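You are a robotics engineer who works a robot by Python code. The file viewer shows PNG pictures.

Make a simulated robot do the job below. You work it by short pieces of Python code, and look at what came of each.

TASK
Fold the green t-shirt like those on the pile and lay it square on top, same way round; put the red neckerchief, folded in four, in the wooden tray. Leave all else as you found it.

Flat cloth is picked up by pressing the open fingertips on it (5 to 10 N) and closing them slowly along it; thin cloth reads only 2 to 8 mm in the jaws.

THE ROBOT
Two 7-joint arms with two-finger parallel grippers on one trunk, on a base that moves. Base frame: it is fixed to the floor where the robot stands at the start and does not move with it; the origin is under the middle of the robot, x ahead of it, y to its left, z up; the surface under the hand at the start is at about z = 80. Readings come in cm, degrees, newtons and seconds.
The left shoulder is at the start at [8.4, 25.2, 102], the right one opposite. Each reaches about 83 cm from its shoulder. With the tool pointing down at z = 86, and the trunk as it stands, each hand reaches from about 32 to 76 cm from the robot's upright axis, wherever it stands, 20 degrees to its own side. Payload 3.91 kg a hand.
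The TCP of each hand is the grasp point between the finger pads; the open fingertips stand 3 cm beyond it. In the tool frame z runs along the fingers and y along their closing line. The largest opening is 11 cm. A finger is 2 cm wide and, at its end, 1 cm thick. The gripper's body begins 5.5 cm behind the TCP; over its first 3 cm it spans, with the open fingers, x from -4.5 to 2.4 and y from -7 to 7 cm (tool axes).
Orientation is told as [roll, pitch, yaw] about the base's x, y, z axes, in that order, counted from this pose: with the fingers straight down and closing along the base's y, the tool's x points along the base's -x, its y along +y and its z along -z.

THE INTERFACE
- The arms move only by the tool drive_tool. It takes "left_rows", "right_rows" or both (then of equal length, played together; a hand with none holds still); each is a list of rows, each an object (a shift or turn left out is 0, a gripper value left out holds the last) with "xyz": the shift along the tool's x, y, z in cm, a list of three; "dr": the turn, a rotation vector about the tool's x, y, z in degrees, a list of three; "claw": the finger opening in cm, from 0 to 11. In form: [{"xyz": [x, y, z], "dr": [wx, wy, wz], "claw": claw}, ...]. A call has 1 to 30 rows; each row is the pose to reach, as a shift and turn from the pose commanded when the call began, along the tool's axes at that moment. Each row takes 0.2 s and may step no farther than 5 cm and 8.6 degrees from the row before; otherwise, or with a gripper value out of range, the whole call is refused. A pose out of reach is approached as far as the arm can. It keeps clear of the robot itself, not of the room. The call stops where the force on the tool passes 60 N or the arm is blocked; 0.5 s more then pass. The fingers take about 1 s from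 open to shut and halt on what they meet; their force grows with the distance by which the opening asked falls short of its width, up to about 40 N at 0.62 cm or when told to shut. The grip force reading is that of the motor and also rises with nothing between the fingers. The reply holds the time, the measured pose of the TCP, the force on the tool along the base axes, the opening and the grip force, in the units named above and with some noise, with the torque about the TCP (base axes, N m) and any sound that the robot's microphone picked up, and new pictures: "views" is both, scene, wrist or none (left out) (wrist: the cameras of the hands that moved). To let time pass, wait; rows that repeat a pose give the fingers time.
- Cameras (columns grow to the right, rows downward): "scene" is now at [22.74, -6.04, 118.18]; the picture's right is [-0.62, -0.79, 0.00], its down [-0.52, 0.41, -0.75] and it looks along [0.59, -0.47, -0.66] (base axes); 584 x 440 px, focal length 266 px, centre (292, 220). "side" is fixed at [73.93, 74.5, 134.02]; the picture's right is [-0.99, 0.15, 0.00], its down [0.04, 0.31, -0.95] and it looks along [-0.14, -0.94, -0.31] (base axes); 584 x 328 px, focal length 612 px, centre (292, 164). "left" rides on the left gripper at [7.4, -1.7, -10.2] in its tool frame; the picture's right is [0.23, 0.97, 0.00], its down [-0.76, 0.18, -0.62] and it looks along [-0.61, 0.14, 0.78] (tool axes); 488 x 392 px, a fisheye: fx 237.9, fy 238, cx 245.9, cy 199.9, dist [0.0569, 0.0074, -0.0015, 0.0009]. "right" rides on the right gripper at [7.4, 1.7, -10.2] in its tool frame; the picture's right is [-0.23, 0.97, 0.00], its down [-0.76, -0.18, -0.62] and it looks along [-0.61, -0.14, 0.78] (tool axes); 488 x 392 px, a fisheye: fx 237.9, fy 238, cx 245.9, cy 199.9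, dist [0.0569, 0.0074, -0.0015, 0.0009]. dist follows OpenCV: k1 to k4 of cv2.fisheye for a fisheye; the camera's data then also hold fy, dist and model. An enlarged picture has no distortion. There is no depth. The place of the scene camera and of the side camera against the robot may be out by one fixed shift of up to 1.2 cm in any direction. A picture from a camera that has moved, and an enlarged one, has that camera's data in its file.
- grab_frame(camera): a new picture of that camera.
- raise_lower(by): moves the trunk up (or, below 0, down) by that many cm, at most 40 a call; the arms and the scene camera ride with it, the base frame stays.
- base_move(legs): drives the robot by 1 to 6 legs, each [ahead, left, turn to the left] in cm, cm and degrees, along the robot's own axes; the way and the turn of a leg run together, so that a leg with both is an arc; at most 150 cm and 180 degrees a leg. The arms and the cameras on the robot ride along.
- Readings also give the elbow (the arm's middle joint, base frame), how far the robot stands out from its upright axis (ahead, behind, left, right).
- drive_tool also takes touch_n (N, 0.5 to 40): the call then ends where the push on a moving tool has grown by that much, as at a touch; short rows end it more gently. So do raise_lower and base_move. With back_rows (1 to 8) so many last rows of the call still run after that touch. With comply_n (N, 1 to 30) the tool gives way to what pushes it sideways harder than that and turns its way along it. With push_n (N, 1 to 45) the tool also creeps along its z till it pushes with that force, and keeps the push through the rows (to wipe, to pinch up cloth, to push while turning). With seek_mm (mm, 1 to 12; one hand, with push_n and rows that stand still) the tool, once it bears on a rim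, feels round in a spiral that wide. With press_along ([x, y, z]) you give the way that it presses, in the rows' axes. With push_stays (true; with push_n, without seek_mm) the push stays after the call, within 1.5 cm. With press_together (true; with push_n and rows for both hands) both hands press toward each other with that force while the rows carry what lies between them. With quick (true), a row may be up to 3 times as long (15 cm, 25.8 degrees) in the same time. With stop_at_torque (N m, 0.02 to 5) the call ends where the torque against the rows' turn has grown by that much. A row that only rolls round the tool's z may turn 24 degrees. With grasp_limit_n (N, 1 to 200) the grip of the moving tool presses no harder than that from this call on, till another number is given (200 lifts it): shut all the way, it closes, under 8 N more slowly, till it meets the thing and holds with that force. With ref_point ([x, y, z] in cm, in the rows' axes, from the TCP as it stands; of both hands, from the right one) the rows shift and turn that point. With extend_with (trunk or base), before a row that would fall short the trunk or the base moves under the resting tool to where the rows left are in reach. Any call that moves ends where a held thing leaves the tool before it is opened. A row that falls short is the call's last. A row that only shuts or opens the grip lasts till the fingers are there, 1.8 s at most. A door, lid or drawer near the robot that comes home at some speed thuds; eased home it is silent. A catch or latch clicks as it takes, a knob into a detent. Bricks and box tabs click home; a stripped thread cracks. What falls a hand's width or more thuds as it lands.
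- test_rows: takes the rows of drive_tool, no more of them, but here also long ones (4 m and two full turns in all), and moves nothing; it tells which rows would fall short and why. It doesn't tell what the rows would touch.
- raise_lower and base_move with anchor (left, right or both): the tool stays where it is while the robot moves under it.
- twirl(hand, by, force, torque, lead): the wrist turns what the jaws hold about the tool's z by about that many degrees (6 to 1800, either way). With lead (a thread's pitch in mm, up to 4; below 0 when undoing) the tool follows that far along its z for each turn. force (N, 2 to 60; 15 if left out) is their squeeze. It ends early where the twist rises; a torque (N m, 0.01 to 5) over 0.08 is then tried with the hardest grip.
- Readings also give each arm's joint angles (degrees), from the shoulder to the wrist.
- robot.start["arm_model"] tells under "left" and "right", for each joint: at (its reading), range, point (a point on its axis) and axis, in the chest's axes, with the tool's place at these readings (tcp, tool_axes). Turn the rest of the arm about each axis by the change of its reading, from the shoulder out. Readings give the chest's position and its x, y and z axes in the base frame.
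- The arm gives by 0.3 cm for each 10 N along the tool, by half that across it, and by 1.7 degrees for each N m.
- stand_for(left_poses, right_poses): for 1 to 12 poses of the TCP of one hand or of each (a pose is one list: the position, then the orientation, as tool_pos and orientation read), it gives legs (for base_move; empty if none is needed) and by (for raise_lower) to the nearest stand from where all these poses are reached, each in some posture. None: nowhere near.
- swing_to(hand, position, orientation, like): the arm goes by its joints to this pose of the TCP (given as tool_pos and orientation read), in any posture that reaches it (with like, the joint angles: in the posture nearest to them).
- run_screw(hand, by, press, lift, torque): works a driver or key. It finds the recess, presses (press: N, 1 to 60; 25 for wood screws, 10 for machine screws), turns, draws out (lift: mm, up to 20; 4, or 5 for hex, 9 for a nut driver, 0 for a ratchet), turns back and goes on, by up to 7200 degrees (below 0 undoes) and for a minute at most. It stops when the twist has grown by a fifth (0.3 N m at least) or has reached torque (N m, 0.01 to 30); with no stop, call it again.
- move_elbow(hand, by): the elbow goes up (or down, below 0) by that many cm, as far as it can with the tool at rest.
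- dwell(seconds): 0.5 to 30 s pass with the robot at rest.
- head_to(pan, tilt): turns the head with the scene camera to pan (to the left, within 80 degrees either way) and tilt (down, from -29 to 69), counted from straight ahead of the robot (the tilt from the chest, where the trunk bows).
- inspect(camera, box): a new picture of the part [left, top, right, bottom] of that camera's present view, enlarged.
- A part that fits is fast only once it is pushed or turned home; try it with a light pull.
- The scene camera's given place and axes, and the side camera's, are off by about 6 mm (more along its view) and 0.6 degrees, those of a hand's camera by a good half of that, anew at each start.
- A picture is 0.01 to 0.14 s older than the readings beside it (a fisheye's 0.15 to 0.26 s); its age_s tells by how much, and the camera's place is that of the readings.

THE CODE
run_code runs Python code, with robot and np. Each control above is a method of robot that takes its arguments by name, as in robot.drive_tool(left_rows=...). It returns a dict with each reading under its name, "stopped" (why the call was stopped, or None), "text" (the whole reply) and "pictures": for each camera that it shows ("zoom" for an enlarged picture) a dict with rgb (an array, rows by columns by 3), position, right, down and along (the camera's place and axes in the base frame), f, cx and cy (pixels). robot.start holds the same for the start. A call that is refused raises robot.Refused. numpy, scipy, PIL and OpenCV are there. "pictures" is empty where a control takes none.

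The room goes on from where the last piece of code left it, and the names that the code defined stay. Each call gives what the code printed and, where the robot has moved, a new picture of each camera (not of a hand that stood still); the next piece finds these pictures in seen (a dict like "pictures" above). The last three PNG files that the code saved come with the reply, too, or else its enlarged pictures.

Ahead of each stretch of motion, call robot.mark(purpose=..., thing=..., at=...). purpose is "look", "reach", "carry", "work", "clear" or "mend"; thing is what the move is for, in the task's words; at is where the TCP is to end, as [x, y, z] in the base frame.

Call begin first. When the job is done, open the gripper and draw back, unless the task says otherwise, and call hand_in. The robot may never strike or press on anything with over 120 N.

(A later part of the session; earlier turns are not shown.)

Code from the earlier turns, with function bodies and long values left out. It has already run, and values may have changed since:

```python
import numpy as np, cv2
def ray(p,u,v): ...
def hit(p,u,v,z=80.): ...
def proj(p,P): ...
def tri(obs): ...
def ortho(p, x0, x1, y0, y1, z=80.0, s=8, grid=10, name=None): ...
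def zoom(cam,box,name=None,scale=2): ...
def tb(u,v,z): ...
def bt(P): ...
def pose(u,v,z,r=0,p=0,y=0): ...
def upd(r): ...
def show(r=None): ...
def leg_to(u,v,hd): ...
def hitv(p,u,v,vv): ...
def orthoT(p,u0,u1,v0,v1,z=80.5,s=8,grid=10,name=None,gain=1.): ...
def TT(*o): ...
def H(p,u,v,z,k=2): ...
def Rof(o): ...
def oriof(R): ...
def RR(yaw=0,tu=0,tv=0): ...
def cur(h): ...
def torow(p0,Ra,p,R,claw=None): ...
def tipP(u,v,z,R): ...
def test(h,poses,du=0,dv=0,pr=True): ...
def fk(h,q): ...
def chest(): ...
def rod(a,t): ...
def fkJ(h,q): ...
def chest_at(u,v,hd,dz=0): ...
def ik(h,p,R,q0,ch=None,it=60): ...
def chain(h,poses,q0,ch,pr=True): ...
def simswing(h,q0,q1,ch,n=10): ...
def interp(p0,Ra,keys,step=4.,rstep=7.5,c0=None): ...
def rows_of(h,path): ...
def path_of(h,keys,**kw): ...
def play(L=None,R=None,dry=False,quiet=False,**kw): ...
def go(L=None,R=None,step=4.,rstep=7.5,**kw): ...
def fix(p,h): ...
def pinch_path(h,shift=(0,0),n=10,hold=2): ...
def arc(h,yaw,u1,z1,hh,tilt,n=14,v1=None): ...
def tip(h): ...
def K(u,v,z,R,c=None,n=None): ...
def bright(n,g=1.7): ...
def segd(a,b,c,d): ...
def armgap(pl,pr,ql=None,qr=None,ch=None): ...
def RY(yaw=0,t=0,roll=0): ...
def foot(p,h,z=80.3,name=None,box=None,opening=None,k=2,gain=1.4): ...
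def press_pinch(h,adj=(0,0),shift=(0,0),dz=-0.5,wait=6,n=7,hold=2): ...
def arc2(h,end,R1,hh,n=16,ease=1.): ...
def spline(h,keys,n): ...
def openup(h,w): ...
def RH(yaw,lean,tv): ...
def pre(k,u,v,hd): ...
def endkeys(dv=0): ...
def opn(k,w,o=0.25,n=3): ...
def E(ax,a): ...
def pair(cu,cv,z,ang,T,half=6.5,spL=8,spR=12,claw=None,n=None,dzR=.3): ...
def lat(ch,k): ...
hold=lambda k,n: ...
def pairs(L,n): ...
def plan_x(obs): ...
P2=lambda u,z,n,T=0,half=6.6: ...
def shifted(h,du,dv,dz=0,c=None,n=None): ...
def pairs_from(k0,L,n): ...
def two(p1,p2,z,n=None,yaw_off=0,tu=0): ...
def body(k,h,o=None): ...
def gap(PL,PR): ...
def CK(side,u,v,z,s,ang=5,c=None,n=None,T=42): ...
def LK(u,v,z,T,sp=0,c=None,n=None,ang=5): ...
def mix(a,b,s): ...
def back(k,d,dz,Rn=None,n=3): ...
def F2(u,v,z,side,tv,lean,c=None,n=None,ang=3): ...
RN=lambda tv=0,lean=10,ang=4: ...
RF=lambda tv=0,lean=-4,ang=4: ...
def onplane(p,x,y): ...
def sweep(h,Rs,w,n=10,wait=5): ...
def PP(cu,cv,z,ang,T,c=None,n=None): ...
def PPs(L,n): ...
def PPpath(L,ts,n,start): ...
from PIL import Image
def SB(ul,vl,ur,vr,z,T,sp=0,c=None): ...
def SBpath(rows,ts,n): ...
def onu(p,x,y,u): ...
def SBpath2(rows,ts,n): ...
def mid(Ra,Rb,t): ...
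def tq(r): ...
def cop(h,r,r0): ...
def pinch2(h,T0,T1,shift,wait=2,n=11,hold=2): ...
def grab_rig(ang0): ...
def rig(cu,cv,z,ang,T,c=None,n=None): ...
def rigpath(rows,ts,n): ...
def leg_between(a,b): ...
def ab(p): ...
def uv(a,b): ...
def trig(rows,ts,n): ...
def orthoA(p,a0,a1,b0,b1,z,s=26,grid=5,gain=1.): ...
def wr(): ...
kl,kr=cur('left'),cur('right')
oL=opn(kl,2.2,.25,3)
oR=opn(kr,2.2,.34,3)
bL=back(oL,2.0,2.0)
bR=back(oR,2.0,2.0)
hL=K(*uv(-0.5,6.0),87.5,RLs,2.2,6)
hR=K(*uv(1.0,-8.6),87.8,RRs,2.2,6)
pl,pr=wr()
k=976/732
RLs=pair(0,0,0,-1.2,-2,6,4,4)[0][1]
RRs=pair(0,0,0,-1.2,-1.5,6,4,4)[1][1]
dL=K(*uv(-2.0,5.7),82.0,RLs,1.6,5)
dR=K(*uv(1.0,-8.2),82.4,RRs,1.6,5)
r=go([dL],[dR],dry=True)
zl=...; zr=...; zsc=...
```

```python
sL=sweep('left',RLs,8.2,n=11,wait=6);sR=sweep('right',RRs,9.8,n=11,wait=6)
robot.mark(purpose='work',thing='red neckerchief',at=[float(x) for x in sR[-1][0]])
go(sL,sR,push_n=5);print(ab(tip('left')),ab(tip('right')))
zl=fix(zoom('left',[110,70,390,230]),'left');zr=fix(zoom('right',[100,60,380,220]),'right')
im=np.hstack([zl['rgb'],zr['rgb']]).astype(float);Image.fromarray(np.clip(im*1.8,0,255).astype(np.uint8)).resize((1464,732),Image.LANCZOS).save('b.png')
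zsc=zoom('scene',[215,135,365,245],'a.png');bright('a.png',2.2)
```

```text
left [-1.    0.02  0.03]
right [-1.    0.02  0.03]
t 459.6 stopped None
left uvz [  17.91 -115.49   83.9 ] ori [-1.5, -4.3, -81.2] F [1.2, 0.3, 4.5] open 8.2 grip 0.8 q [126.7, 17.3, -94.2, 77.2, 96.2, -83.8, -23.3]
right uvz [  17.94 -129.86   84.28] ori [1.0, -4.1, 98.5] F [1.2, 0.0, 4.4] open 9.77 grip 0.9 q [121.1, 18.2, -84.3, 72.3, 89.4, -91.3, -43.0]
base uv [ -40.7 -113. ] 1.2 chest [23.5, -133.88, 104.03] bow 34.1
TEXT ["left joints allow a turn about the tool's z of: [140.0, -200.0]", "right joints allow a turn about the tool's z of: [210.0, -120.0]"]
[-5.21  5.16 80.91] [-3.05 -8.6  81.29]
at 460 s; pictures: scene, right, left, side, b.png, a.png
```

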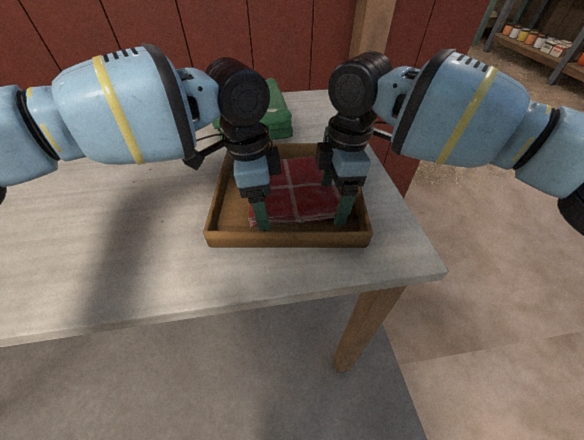

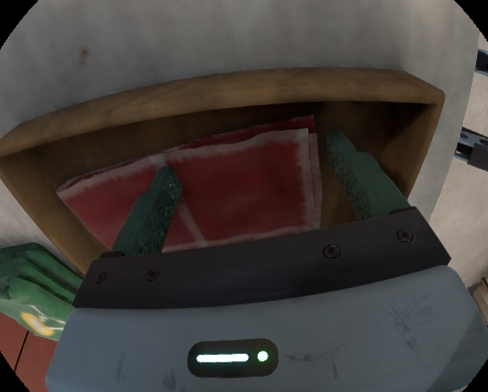

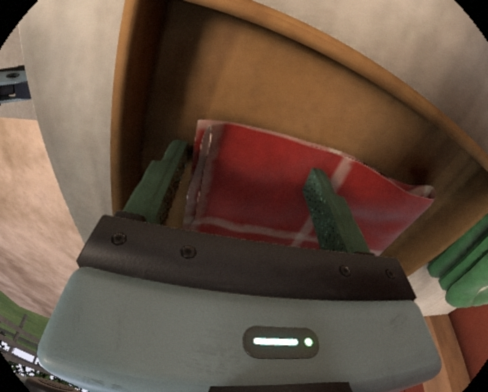

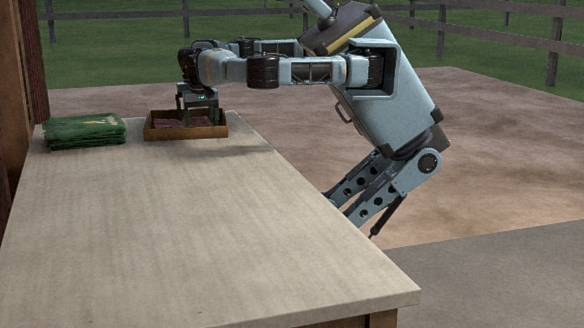

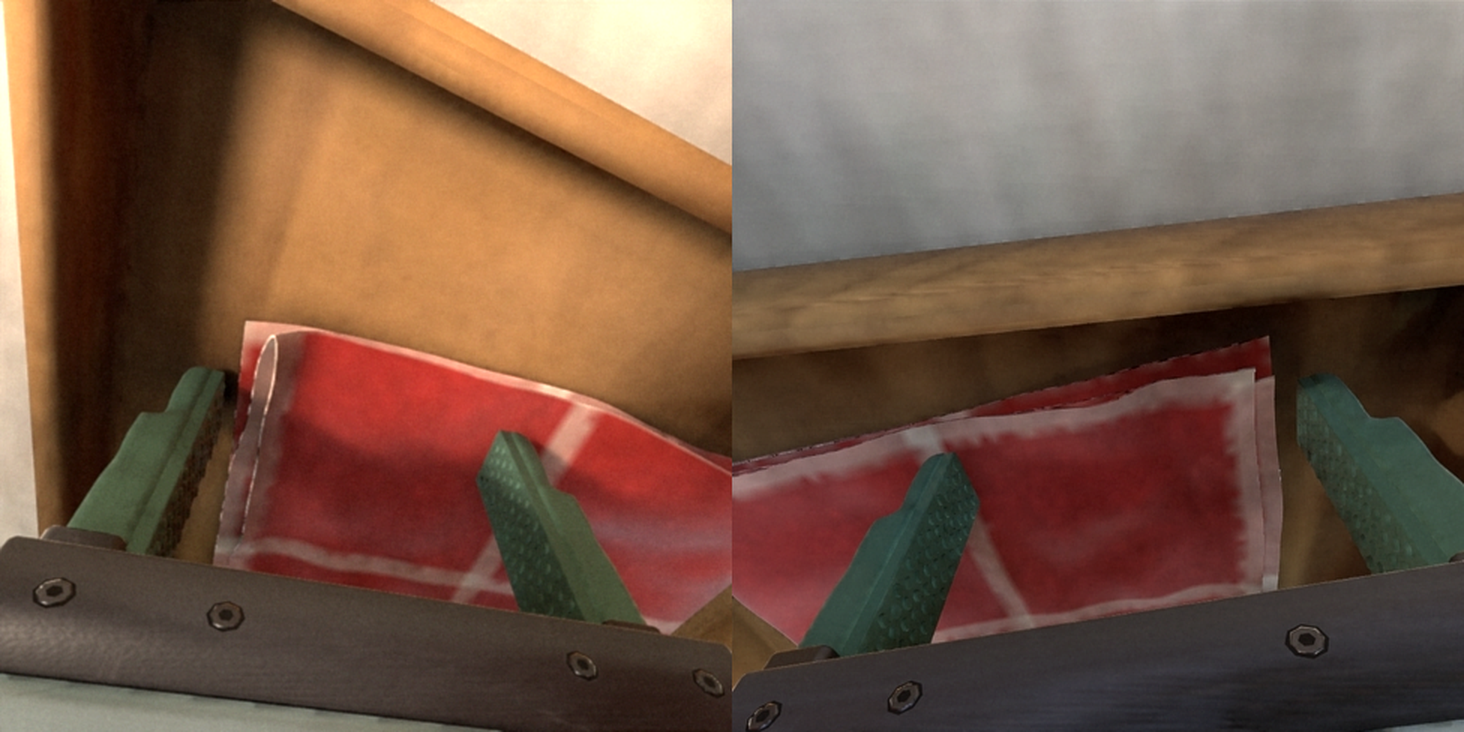

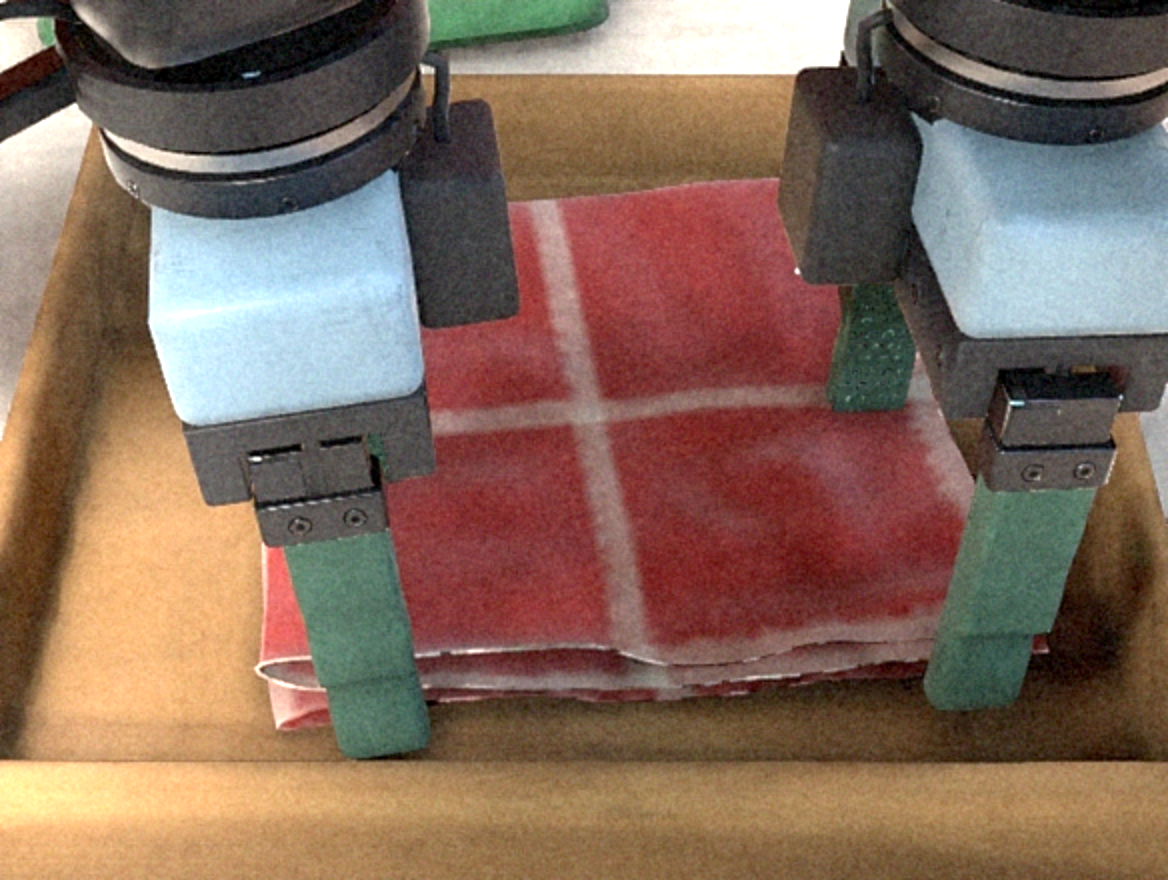

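```python
tl,tr=tip('left'),tip('right');RL=cur('left')[1];Rr=cur('right')[1]
kL=[K(tl[0],tl[1],83.5,RL,None,2),K(tl[0]+.5,tl[1]+1,88,RL,None,3)]
kR=[K(tr[0],tr[1],83.8,Rr,None,2),K(tr[0],tr[1]-1.5,89,Rr,None,3)]
robot.mark(purpose='clear',thing='red neckerchief',at=[float(x) for x in kR[-1][0]])
go(kL,kR)
zl=fix(zoom('left',[130,50,400,240]),'left');zr=fix(zoom('right',[90,60,360,250]),'right')
im=np.hstack([zl['rgb'],zr['rgb']]).astype(float);Image.fromarray(np.clip(im*1.8,0,255).astype(np.uint8)).resize((1464,732),Image.LANCZOS).save('b.png')
zsc=zoom('scene',[215,135,365,245],'a.png');bright('a.png',2.2)
zs=zoom('side',[145,100,230,145],'c.png');bright('c.png',1.9)
```

```text
t 461.0 stopped None
left uvz [  18.39 -114.5    90.77] ori [-2.2, -4.3, -81.2] F [-0.1, 0.0, -0.2] open 8.18 grip 0.1 q [132.5, 17.9, -91.3, 75.3, 101.1, -90.3, -25.2]
right uvz [  17.9  -131.33   91.67] ori [1.6, -4.1, 98.4] F [0.2, -0.2, -0.2] open 9.77 grip 0.1 q [126.8, 18.8, -80.3, 70.7, 93.0, -99.0, -44.2]
base uv [ -40.7 -113. ] 1.2 chest [23.56, -133.89, 104.02] bow 34.1
TEXT ["left joints allow a turn about the tool's z of: [140.0, -200.0]", "right joints allow a turn about the tool's z of: [220.0, -120.0]"]
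at 461 s; pictures: scene, right, left, side, b.png, a.png, c.png
```

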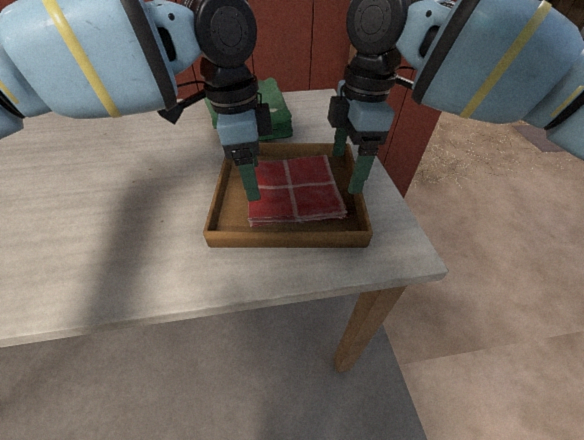

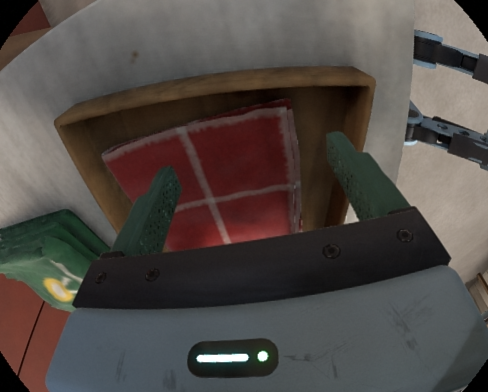

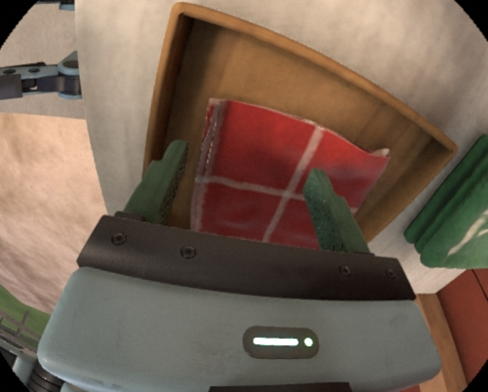

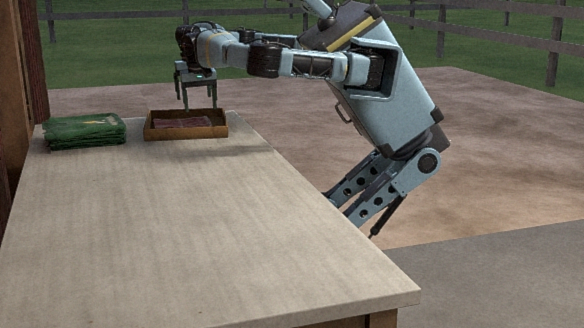

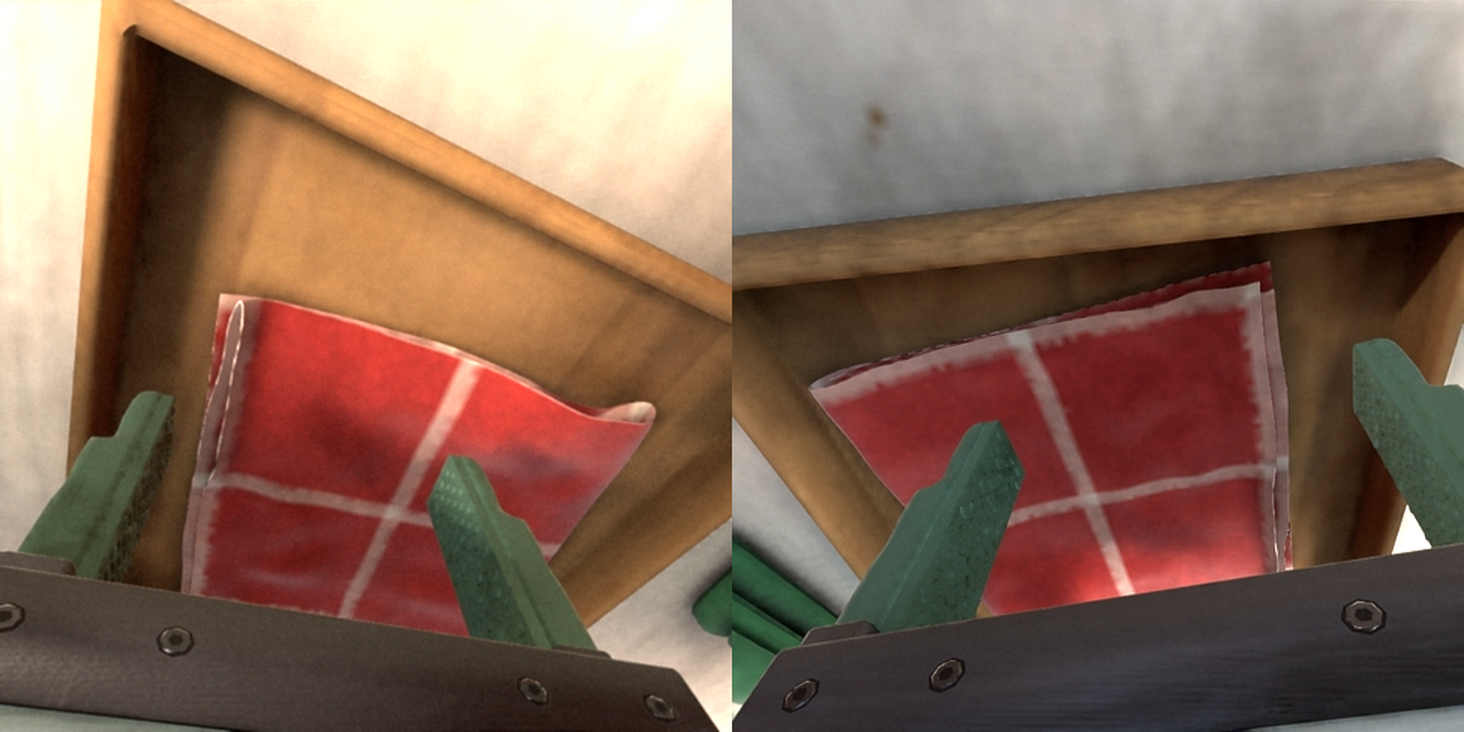

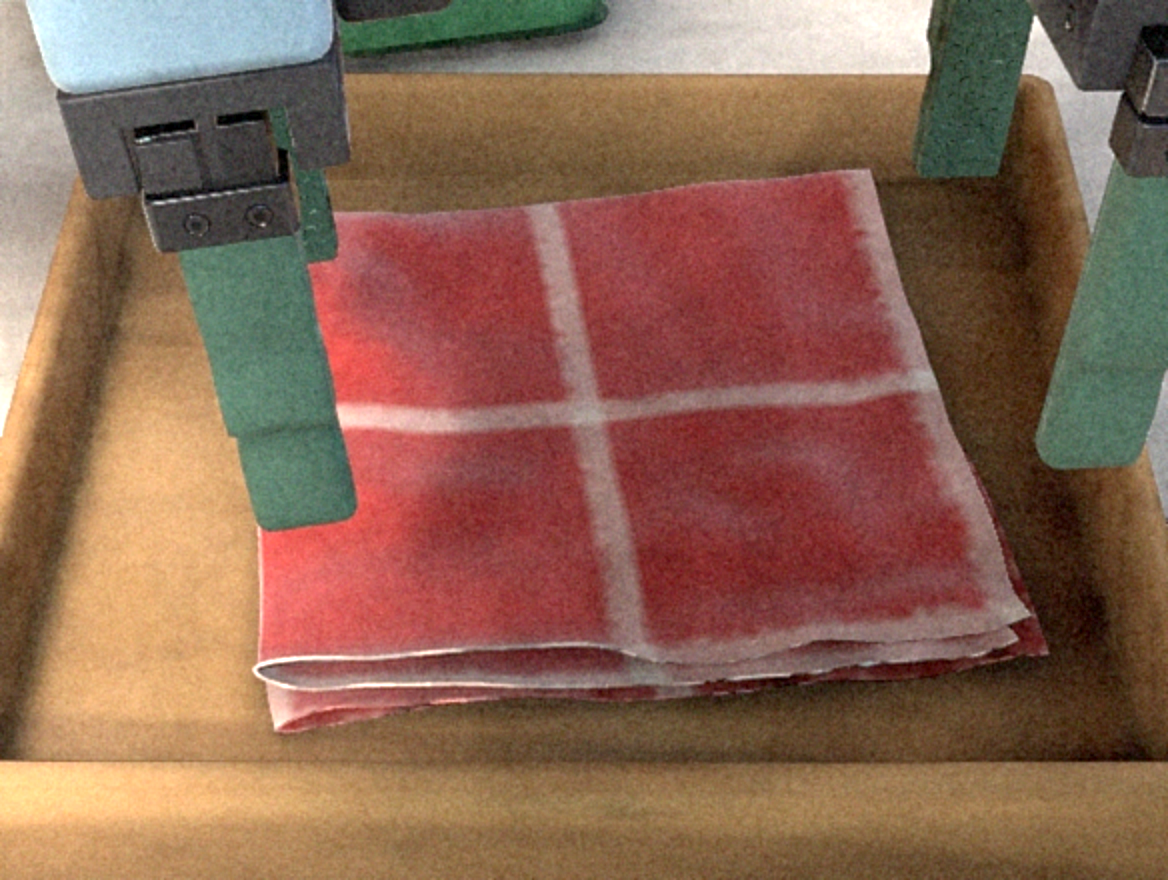

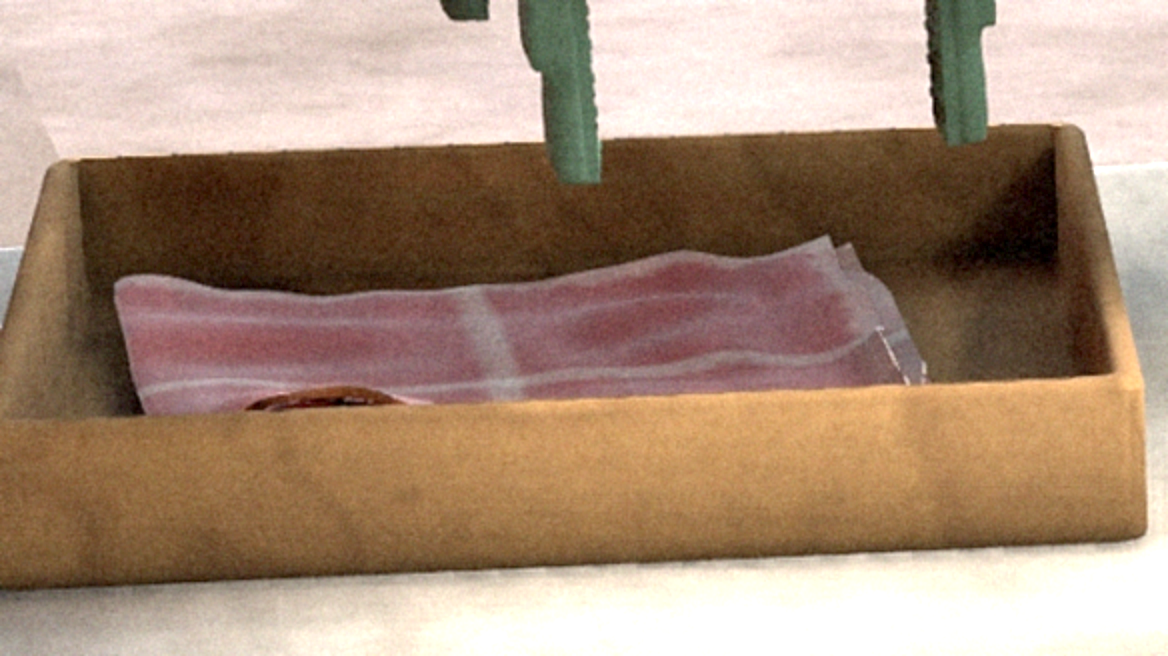

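```python
pl,pr=wr()
Image.fromarray(np.hstack([orthoA(pl,-14,14,-14,14,81.2,gain=1.5),orthoA(pr,-14,14,-14,14,81.6,gain=2.0)])).save('a.png')
z2=fix(zoom('left',[290,105,410,205],'b.png'),'left');bright('b.png',1.9)
zs2=zoom('side',[148,113,188,136],'c.png');bright('c.png',2.0)
def onb(p,x,y,b):
    A=ab(bt(hit(p,x/2,y/2,80)));B=ab(bt(hit(p,x/2,y/2,90)));t=(b-A[1])/(B[1]-A[1]);return (A+t*(B-A)).round(1)
print('arch top',onb(zs,340,387,8.3),'rim',onb(zs,340,410,13.5),'tray foot',onb(zs,340,574,14),'fold right',onb(zs,135,276,-8.8),'corner',onb(zs,828,237,-10.6),'flat',onb(zs,330,295,-9.3))
```

```text
arch top [ 4.7  8.3 83.8] rim [ 4.5 13.5 84.5] tray foot [ 4.7 14.  80.7] fold right [10.3 -8.8 82.6] corner [ -7.3 -10.6  82.5] flat [ 5.5 -9.3 81.8]
at 461 s; pictures: a.png, b.png, c.png
```

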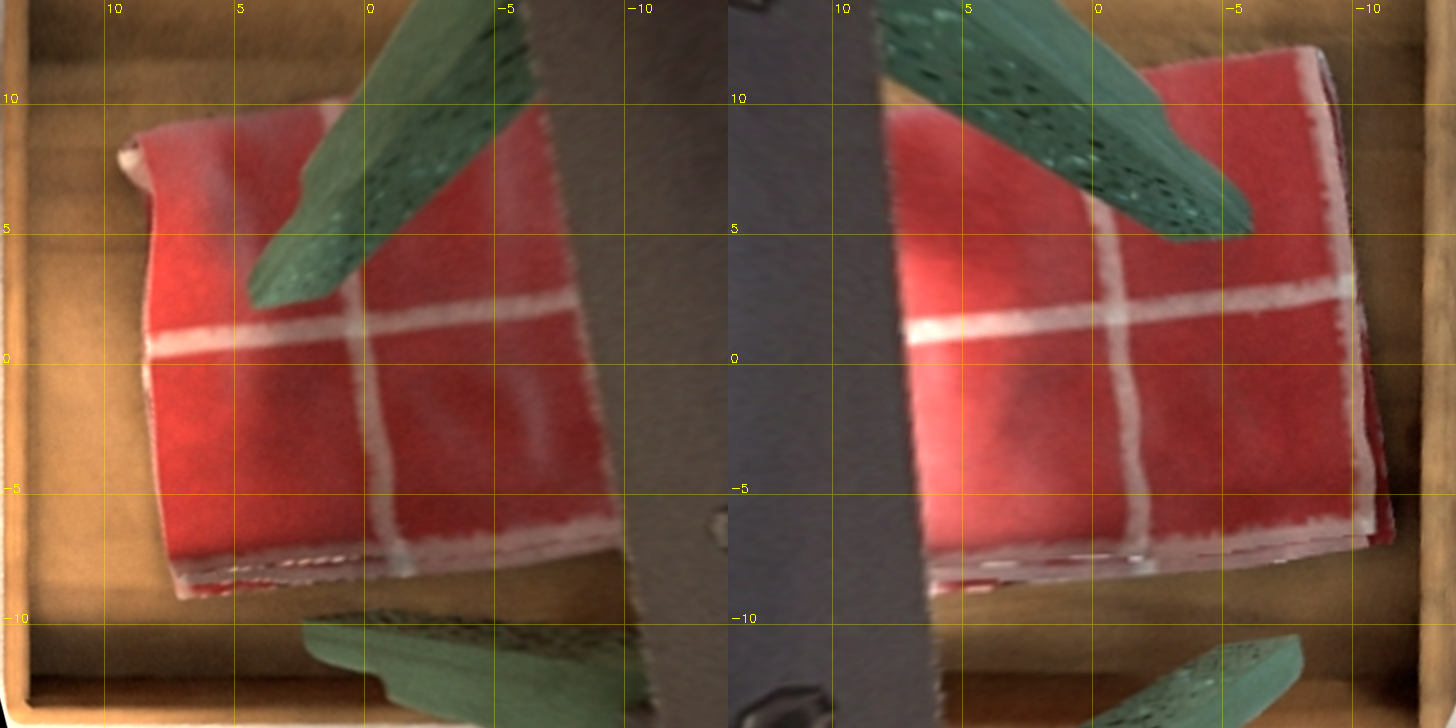

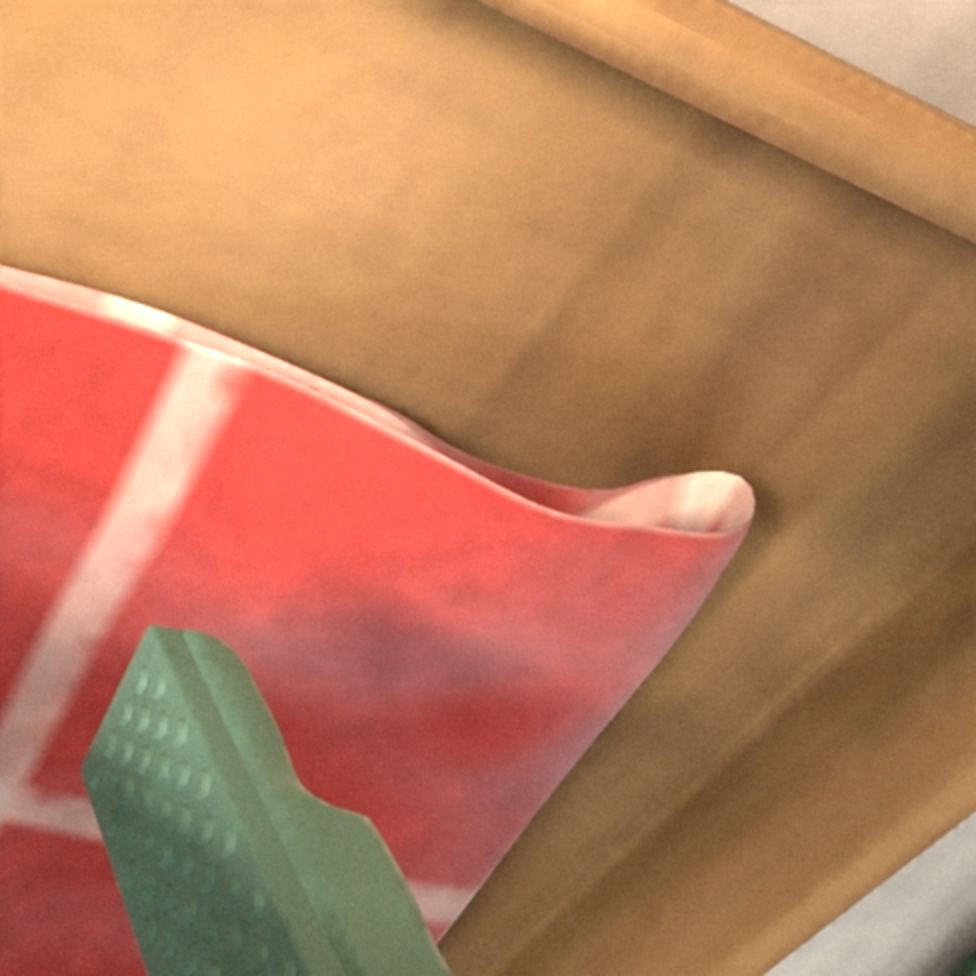

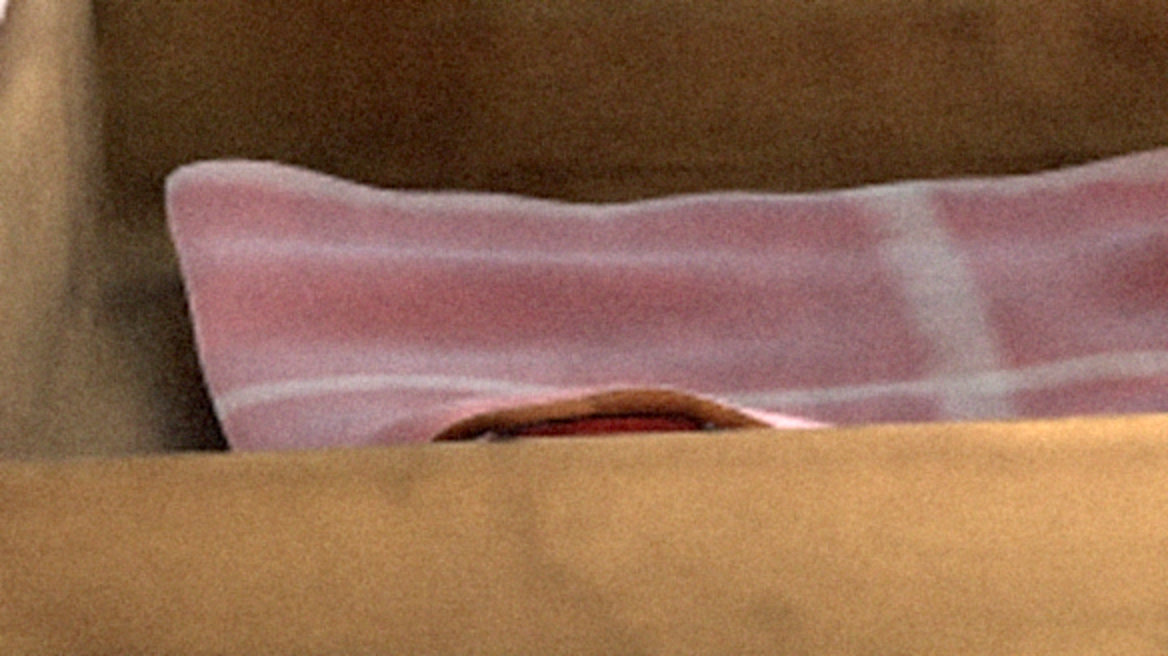

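```python
RLq=pair(0,0,0,-1.2,0,6,2,4)[0][1]
kL=[K(*uv(-0.6,5.9),85.8,RLq),K(*uv(0.15,6.2),84,RLq),K(*uv(0.05,7.0),82.2,RLq),K(*uv(0.0,7.2),81.05,RLq)]
PL=spline('left',kL,10);PL=PL+[PL[-1]]
print(gap(PL,[cur('right')+(9.8,)]))
r=play(PL,None,dry=True)
if 'every row' in r['text']:
    robot.mark(purpose='work',thing='red neckerchief',at=[float(x) for x in PL[-1][0]])
    play(PL,None)
    up=[K(*uv(0,7.2),83.5,RLq,None,2),K(*uv(-2,9),89,RLq,None,3)]
    robot.mark(purpose='clear',thing='red neckerchief',at=[float(x) for x in up[-1][0]])
    go(up,None)
    z2=fix(zoom('left',[150,70,390,230],'b.png'),'left');bright('b.png',1.8)
    zsc=zoom('scene',[215,135,365,245],'a.png');bright('a.png',2.2)
    zs=zoom('side',[145,100,230,145],'c.png');bright('c.png',1.9)
```

```text
[4.8, 4.5, 4.3, 4.0, 3.9, 4.0, 4.3, 4.8, 5.1, 5.3, 5.3]
11 rows: every row is in reach
t 463.6 stopped None
left uvz [  23.37 -114.34   84.02] ori [0.1, -1.8, -81.5] F [0.2, -0.2, 0.5] open 8.18 grip 0.1 q [126.9, 12.6, -95.3, 61.8, 95.5, -85.6, -34.0]
right uvz [  17.86 -131.34   91.67] ori [1.6, -4.1, 98.4] F [0.0, 0.0, -0.1] open 9.77 grip 0.0 q [126.7, 18.8, -80.3, 70.8, 92.9, -99.0, -44.2]
base uv [ -40.7 -113. ] 1.2 chest [23.53, -133.89, 104.06] bow 34.1
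TEXT ["left joints allow a turn about the tool's z of: [130.0, -210.0]"]
t 465.4 stopped None
left uvz [  21.56 -112.31   92.  ] ori [0.0, -1.8, -81.4] F [0.0, 0.0, -0.6] open 8.18 grip 0.2 q [134.1, 17.4, -92.4, 69.1, 99.6, -92.4, -31.1]
right uvz [  17.88 -131.34   91.65] ori [1.6, -4.1, 98.4] F [0.1, -0.1, -0.3] open 9.77 grip 0.1 q [126.8, 18.8, -80.3, 70.8, 93.0, -99.0, -44.2]
base uv [ -40.7 -113. ] 1.2 chest [23.56, -133.89, 104.02] bow 34.1
TEXT ["left joints allow a turn about the tool's z of: [140.0, -220.0]"]
at 465 s; pictures: scene, left, side, b.png, a.png, c.png
```

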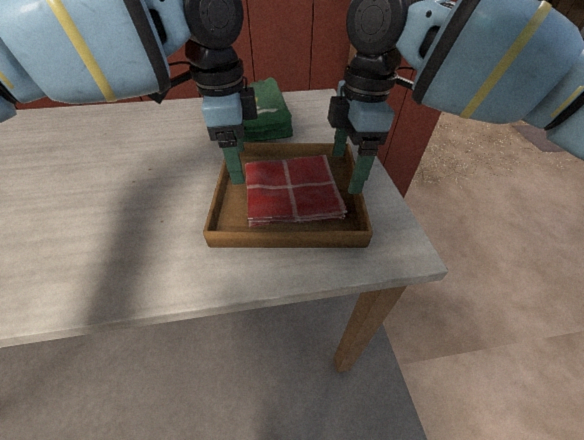

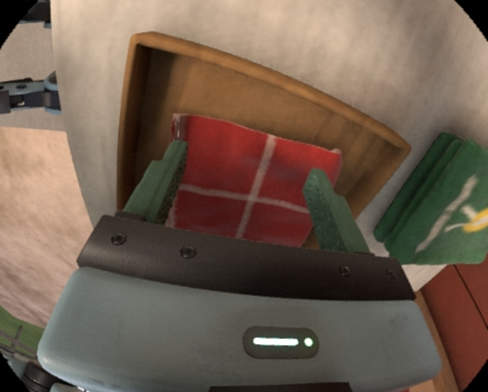

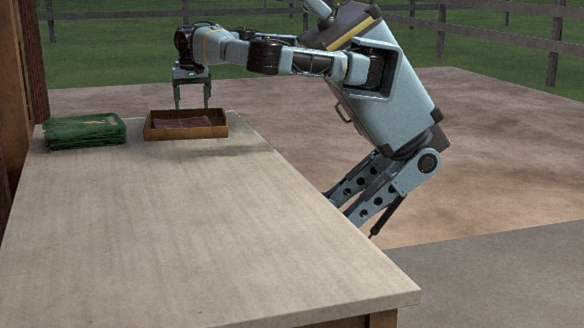

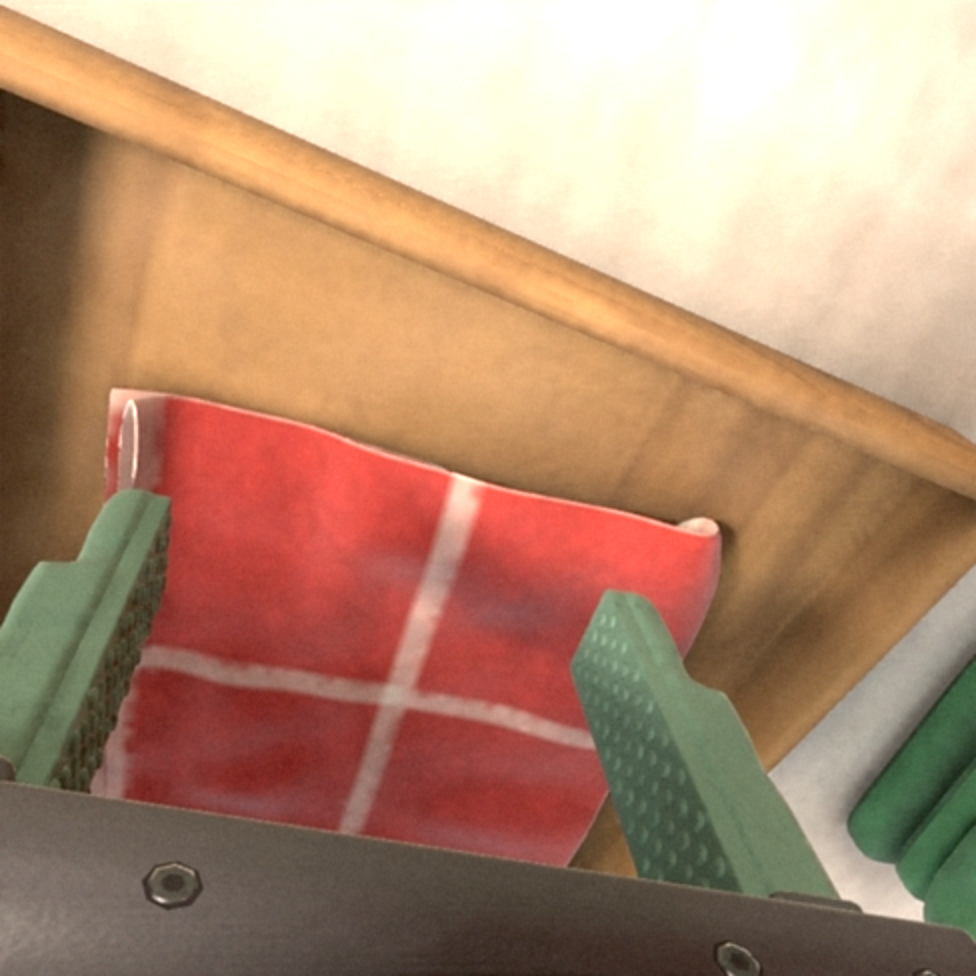

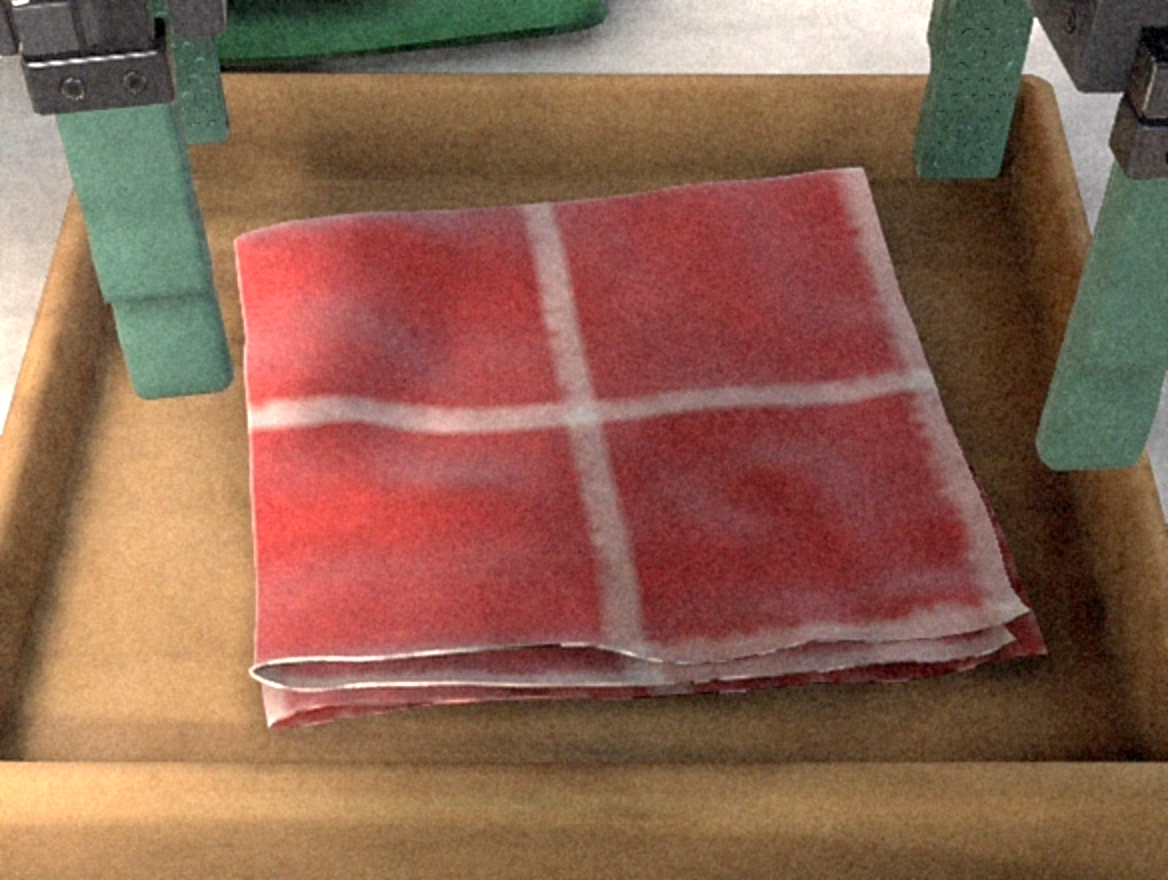

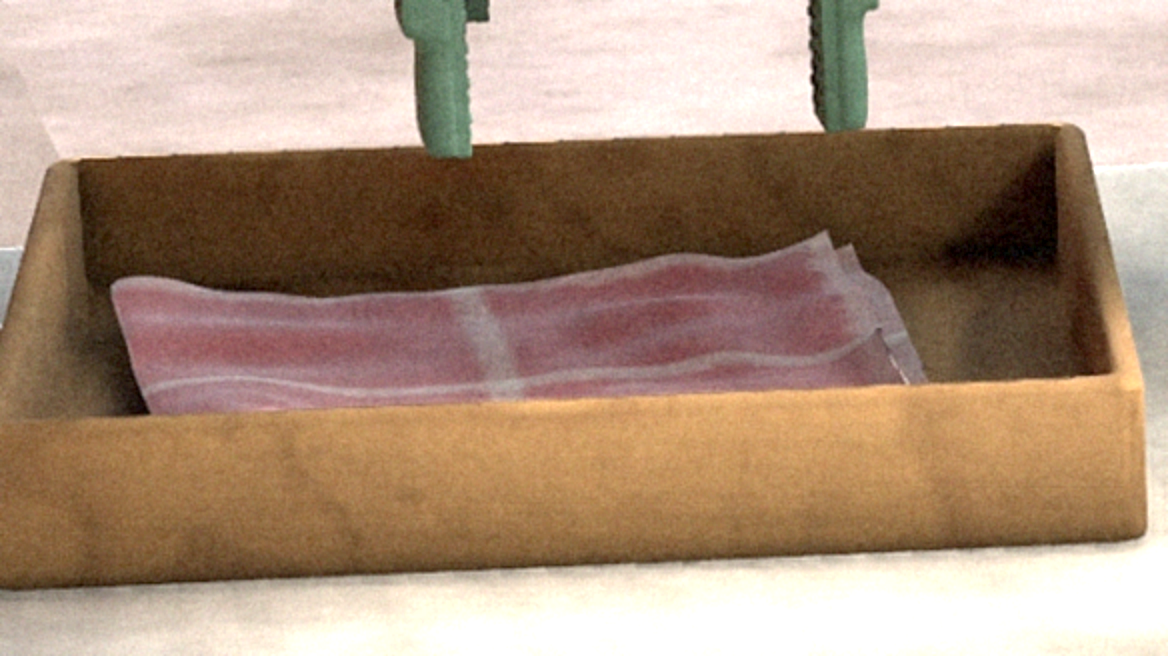

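```python
RL=pair(0,0,0,-6,0,6,2,2)[0][1];Rr=pair(0,0,0,-6,0,6,2,2)[1][1]
kL=[K(*uv(-5,12),94,RL,8.2),K(*uv(-14,21),99,RL,8.2)];kR=[K(*uv(-6,-12.5),94,Rr,9.8),K(*uv(-14,-21),99,Rr,9.8)]
PL=spline('left',kL,9);PR=spline('right',kR,9)
PL=[(a,b,None) for a,b,c in PL];PR=[(a,b,None) for a,b,c in PR]
r=play(PL,PR,dry=True)
if 'every row' in r['text']:
    robot.mark(purpose='clear',thing='red neckerchief',at=[float(x) for x in PR[-1][0]])
    play(PL,PR)
    zsc=zoom('scene',[175,65,405,255],'a.png');bright('a.png',1.9)
    zp=zoom('scene',[195,70,305,150],'b.png');bright('b.png',2.0)
    zs=zoom('side',[30,95,240,165],'c.png');bright('c.png',1.8)
```

```text
9 rows: every row is in reach
t 467.8 stopped None
left uvz [ 11.67 -98.57 101.96] ori [0.0, -2.4, -86.3] F [0.2, -0.2, -0.1] open 8.18 grip 0.0 q [143.7, 44.3, -85.0, 100.7, 108.9, -103.2, -28.1]
right uvz [   5.16 -140.39  102.04] ori [0.0, -2.1, 93.8] F [0.0, -0.1, 0.0] open 9.77 grip 0.1 q [141.8, 43.0, -82.2, 101.4, 108.3, -104.7, -30.3]
base uv [ -40.7 -113. ] 1.2 chest [23.57, -133.88, 104.1] bow 34.1
TEXT ["left joints allow a turn about the tool's z of: [140.0, -210.0]", "right joints allow a turn about the tool's z of: [210.0, -140.0]"]
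at 468 s; pictures: scene, right, left, side, a.png, b.png, c.png
```

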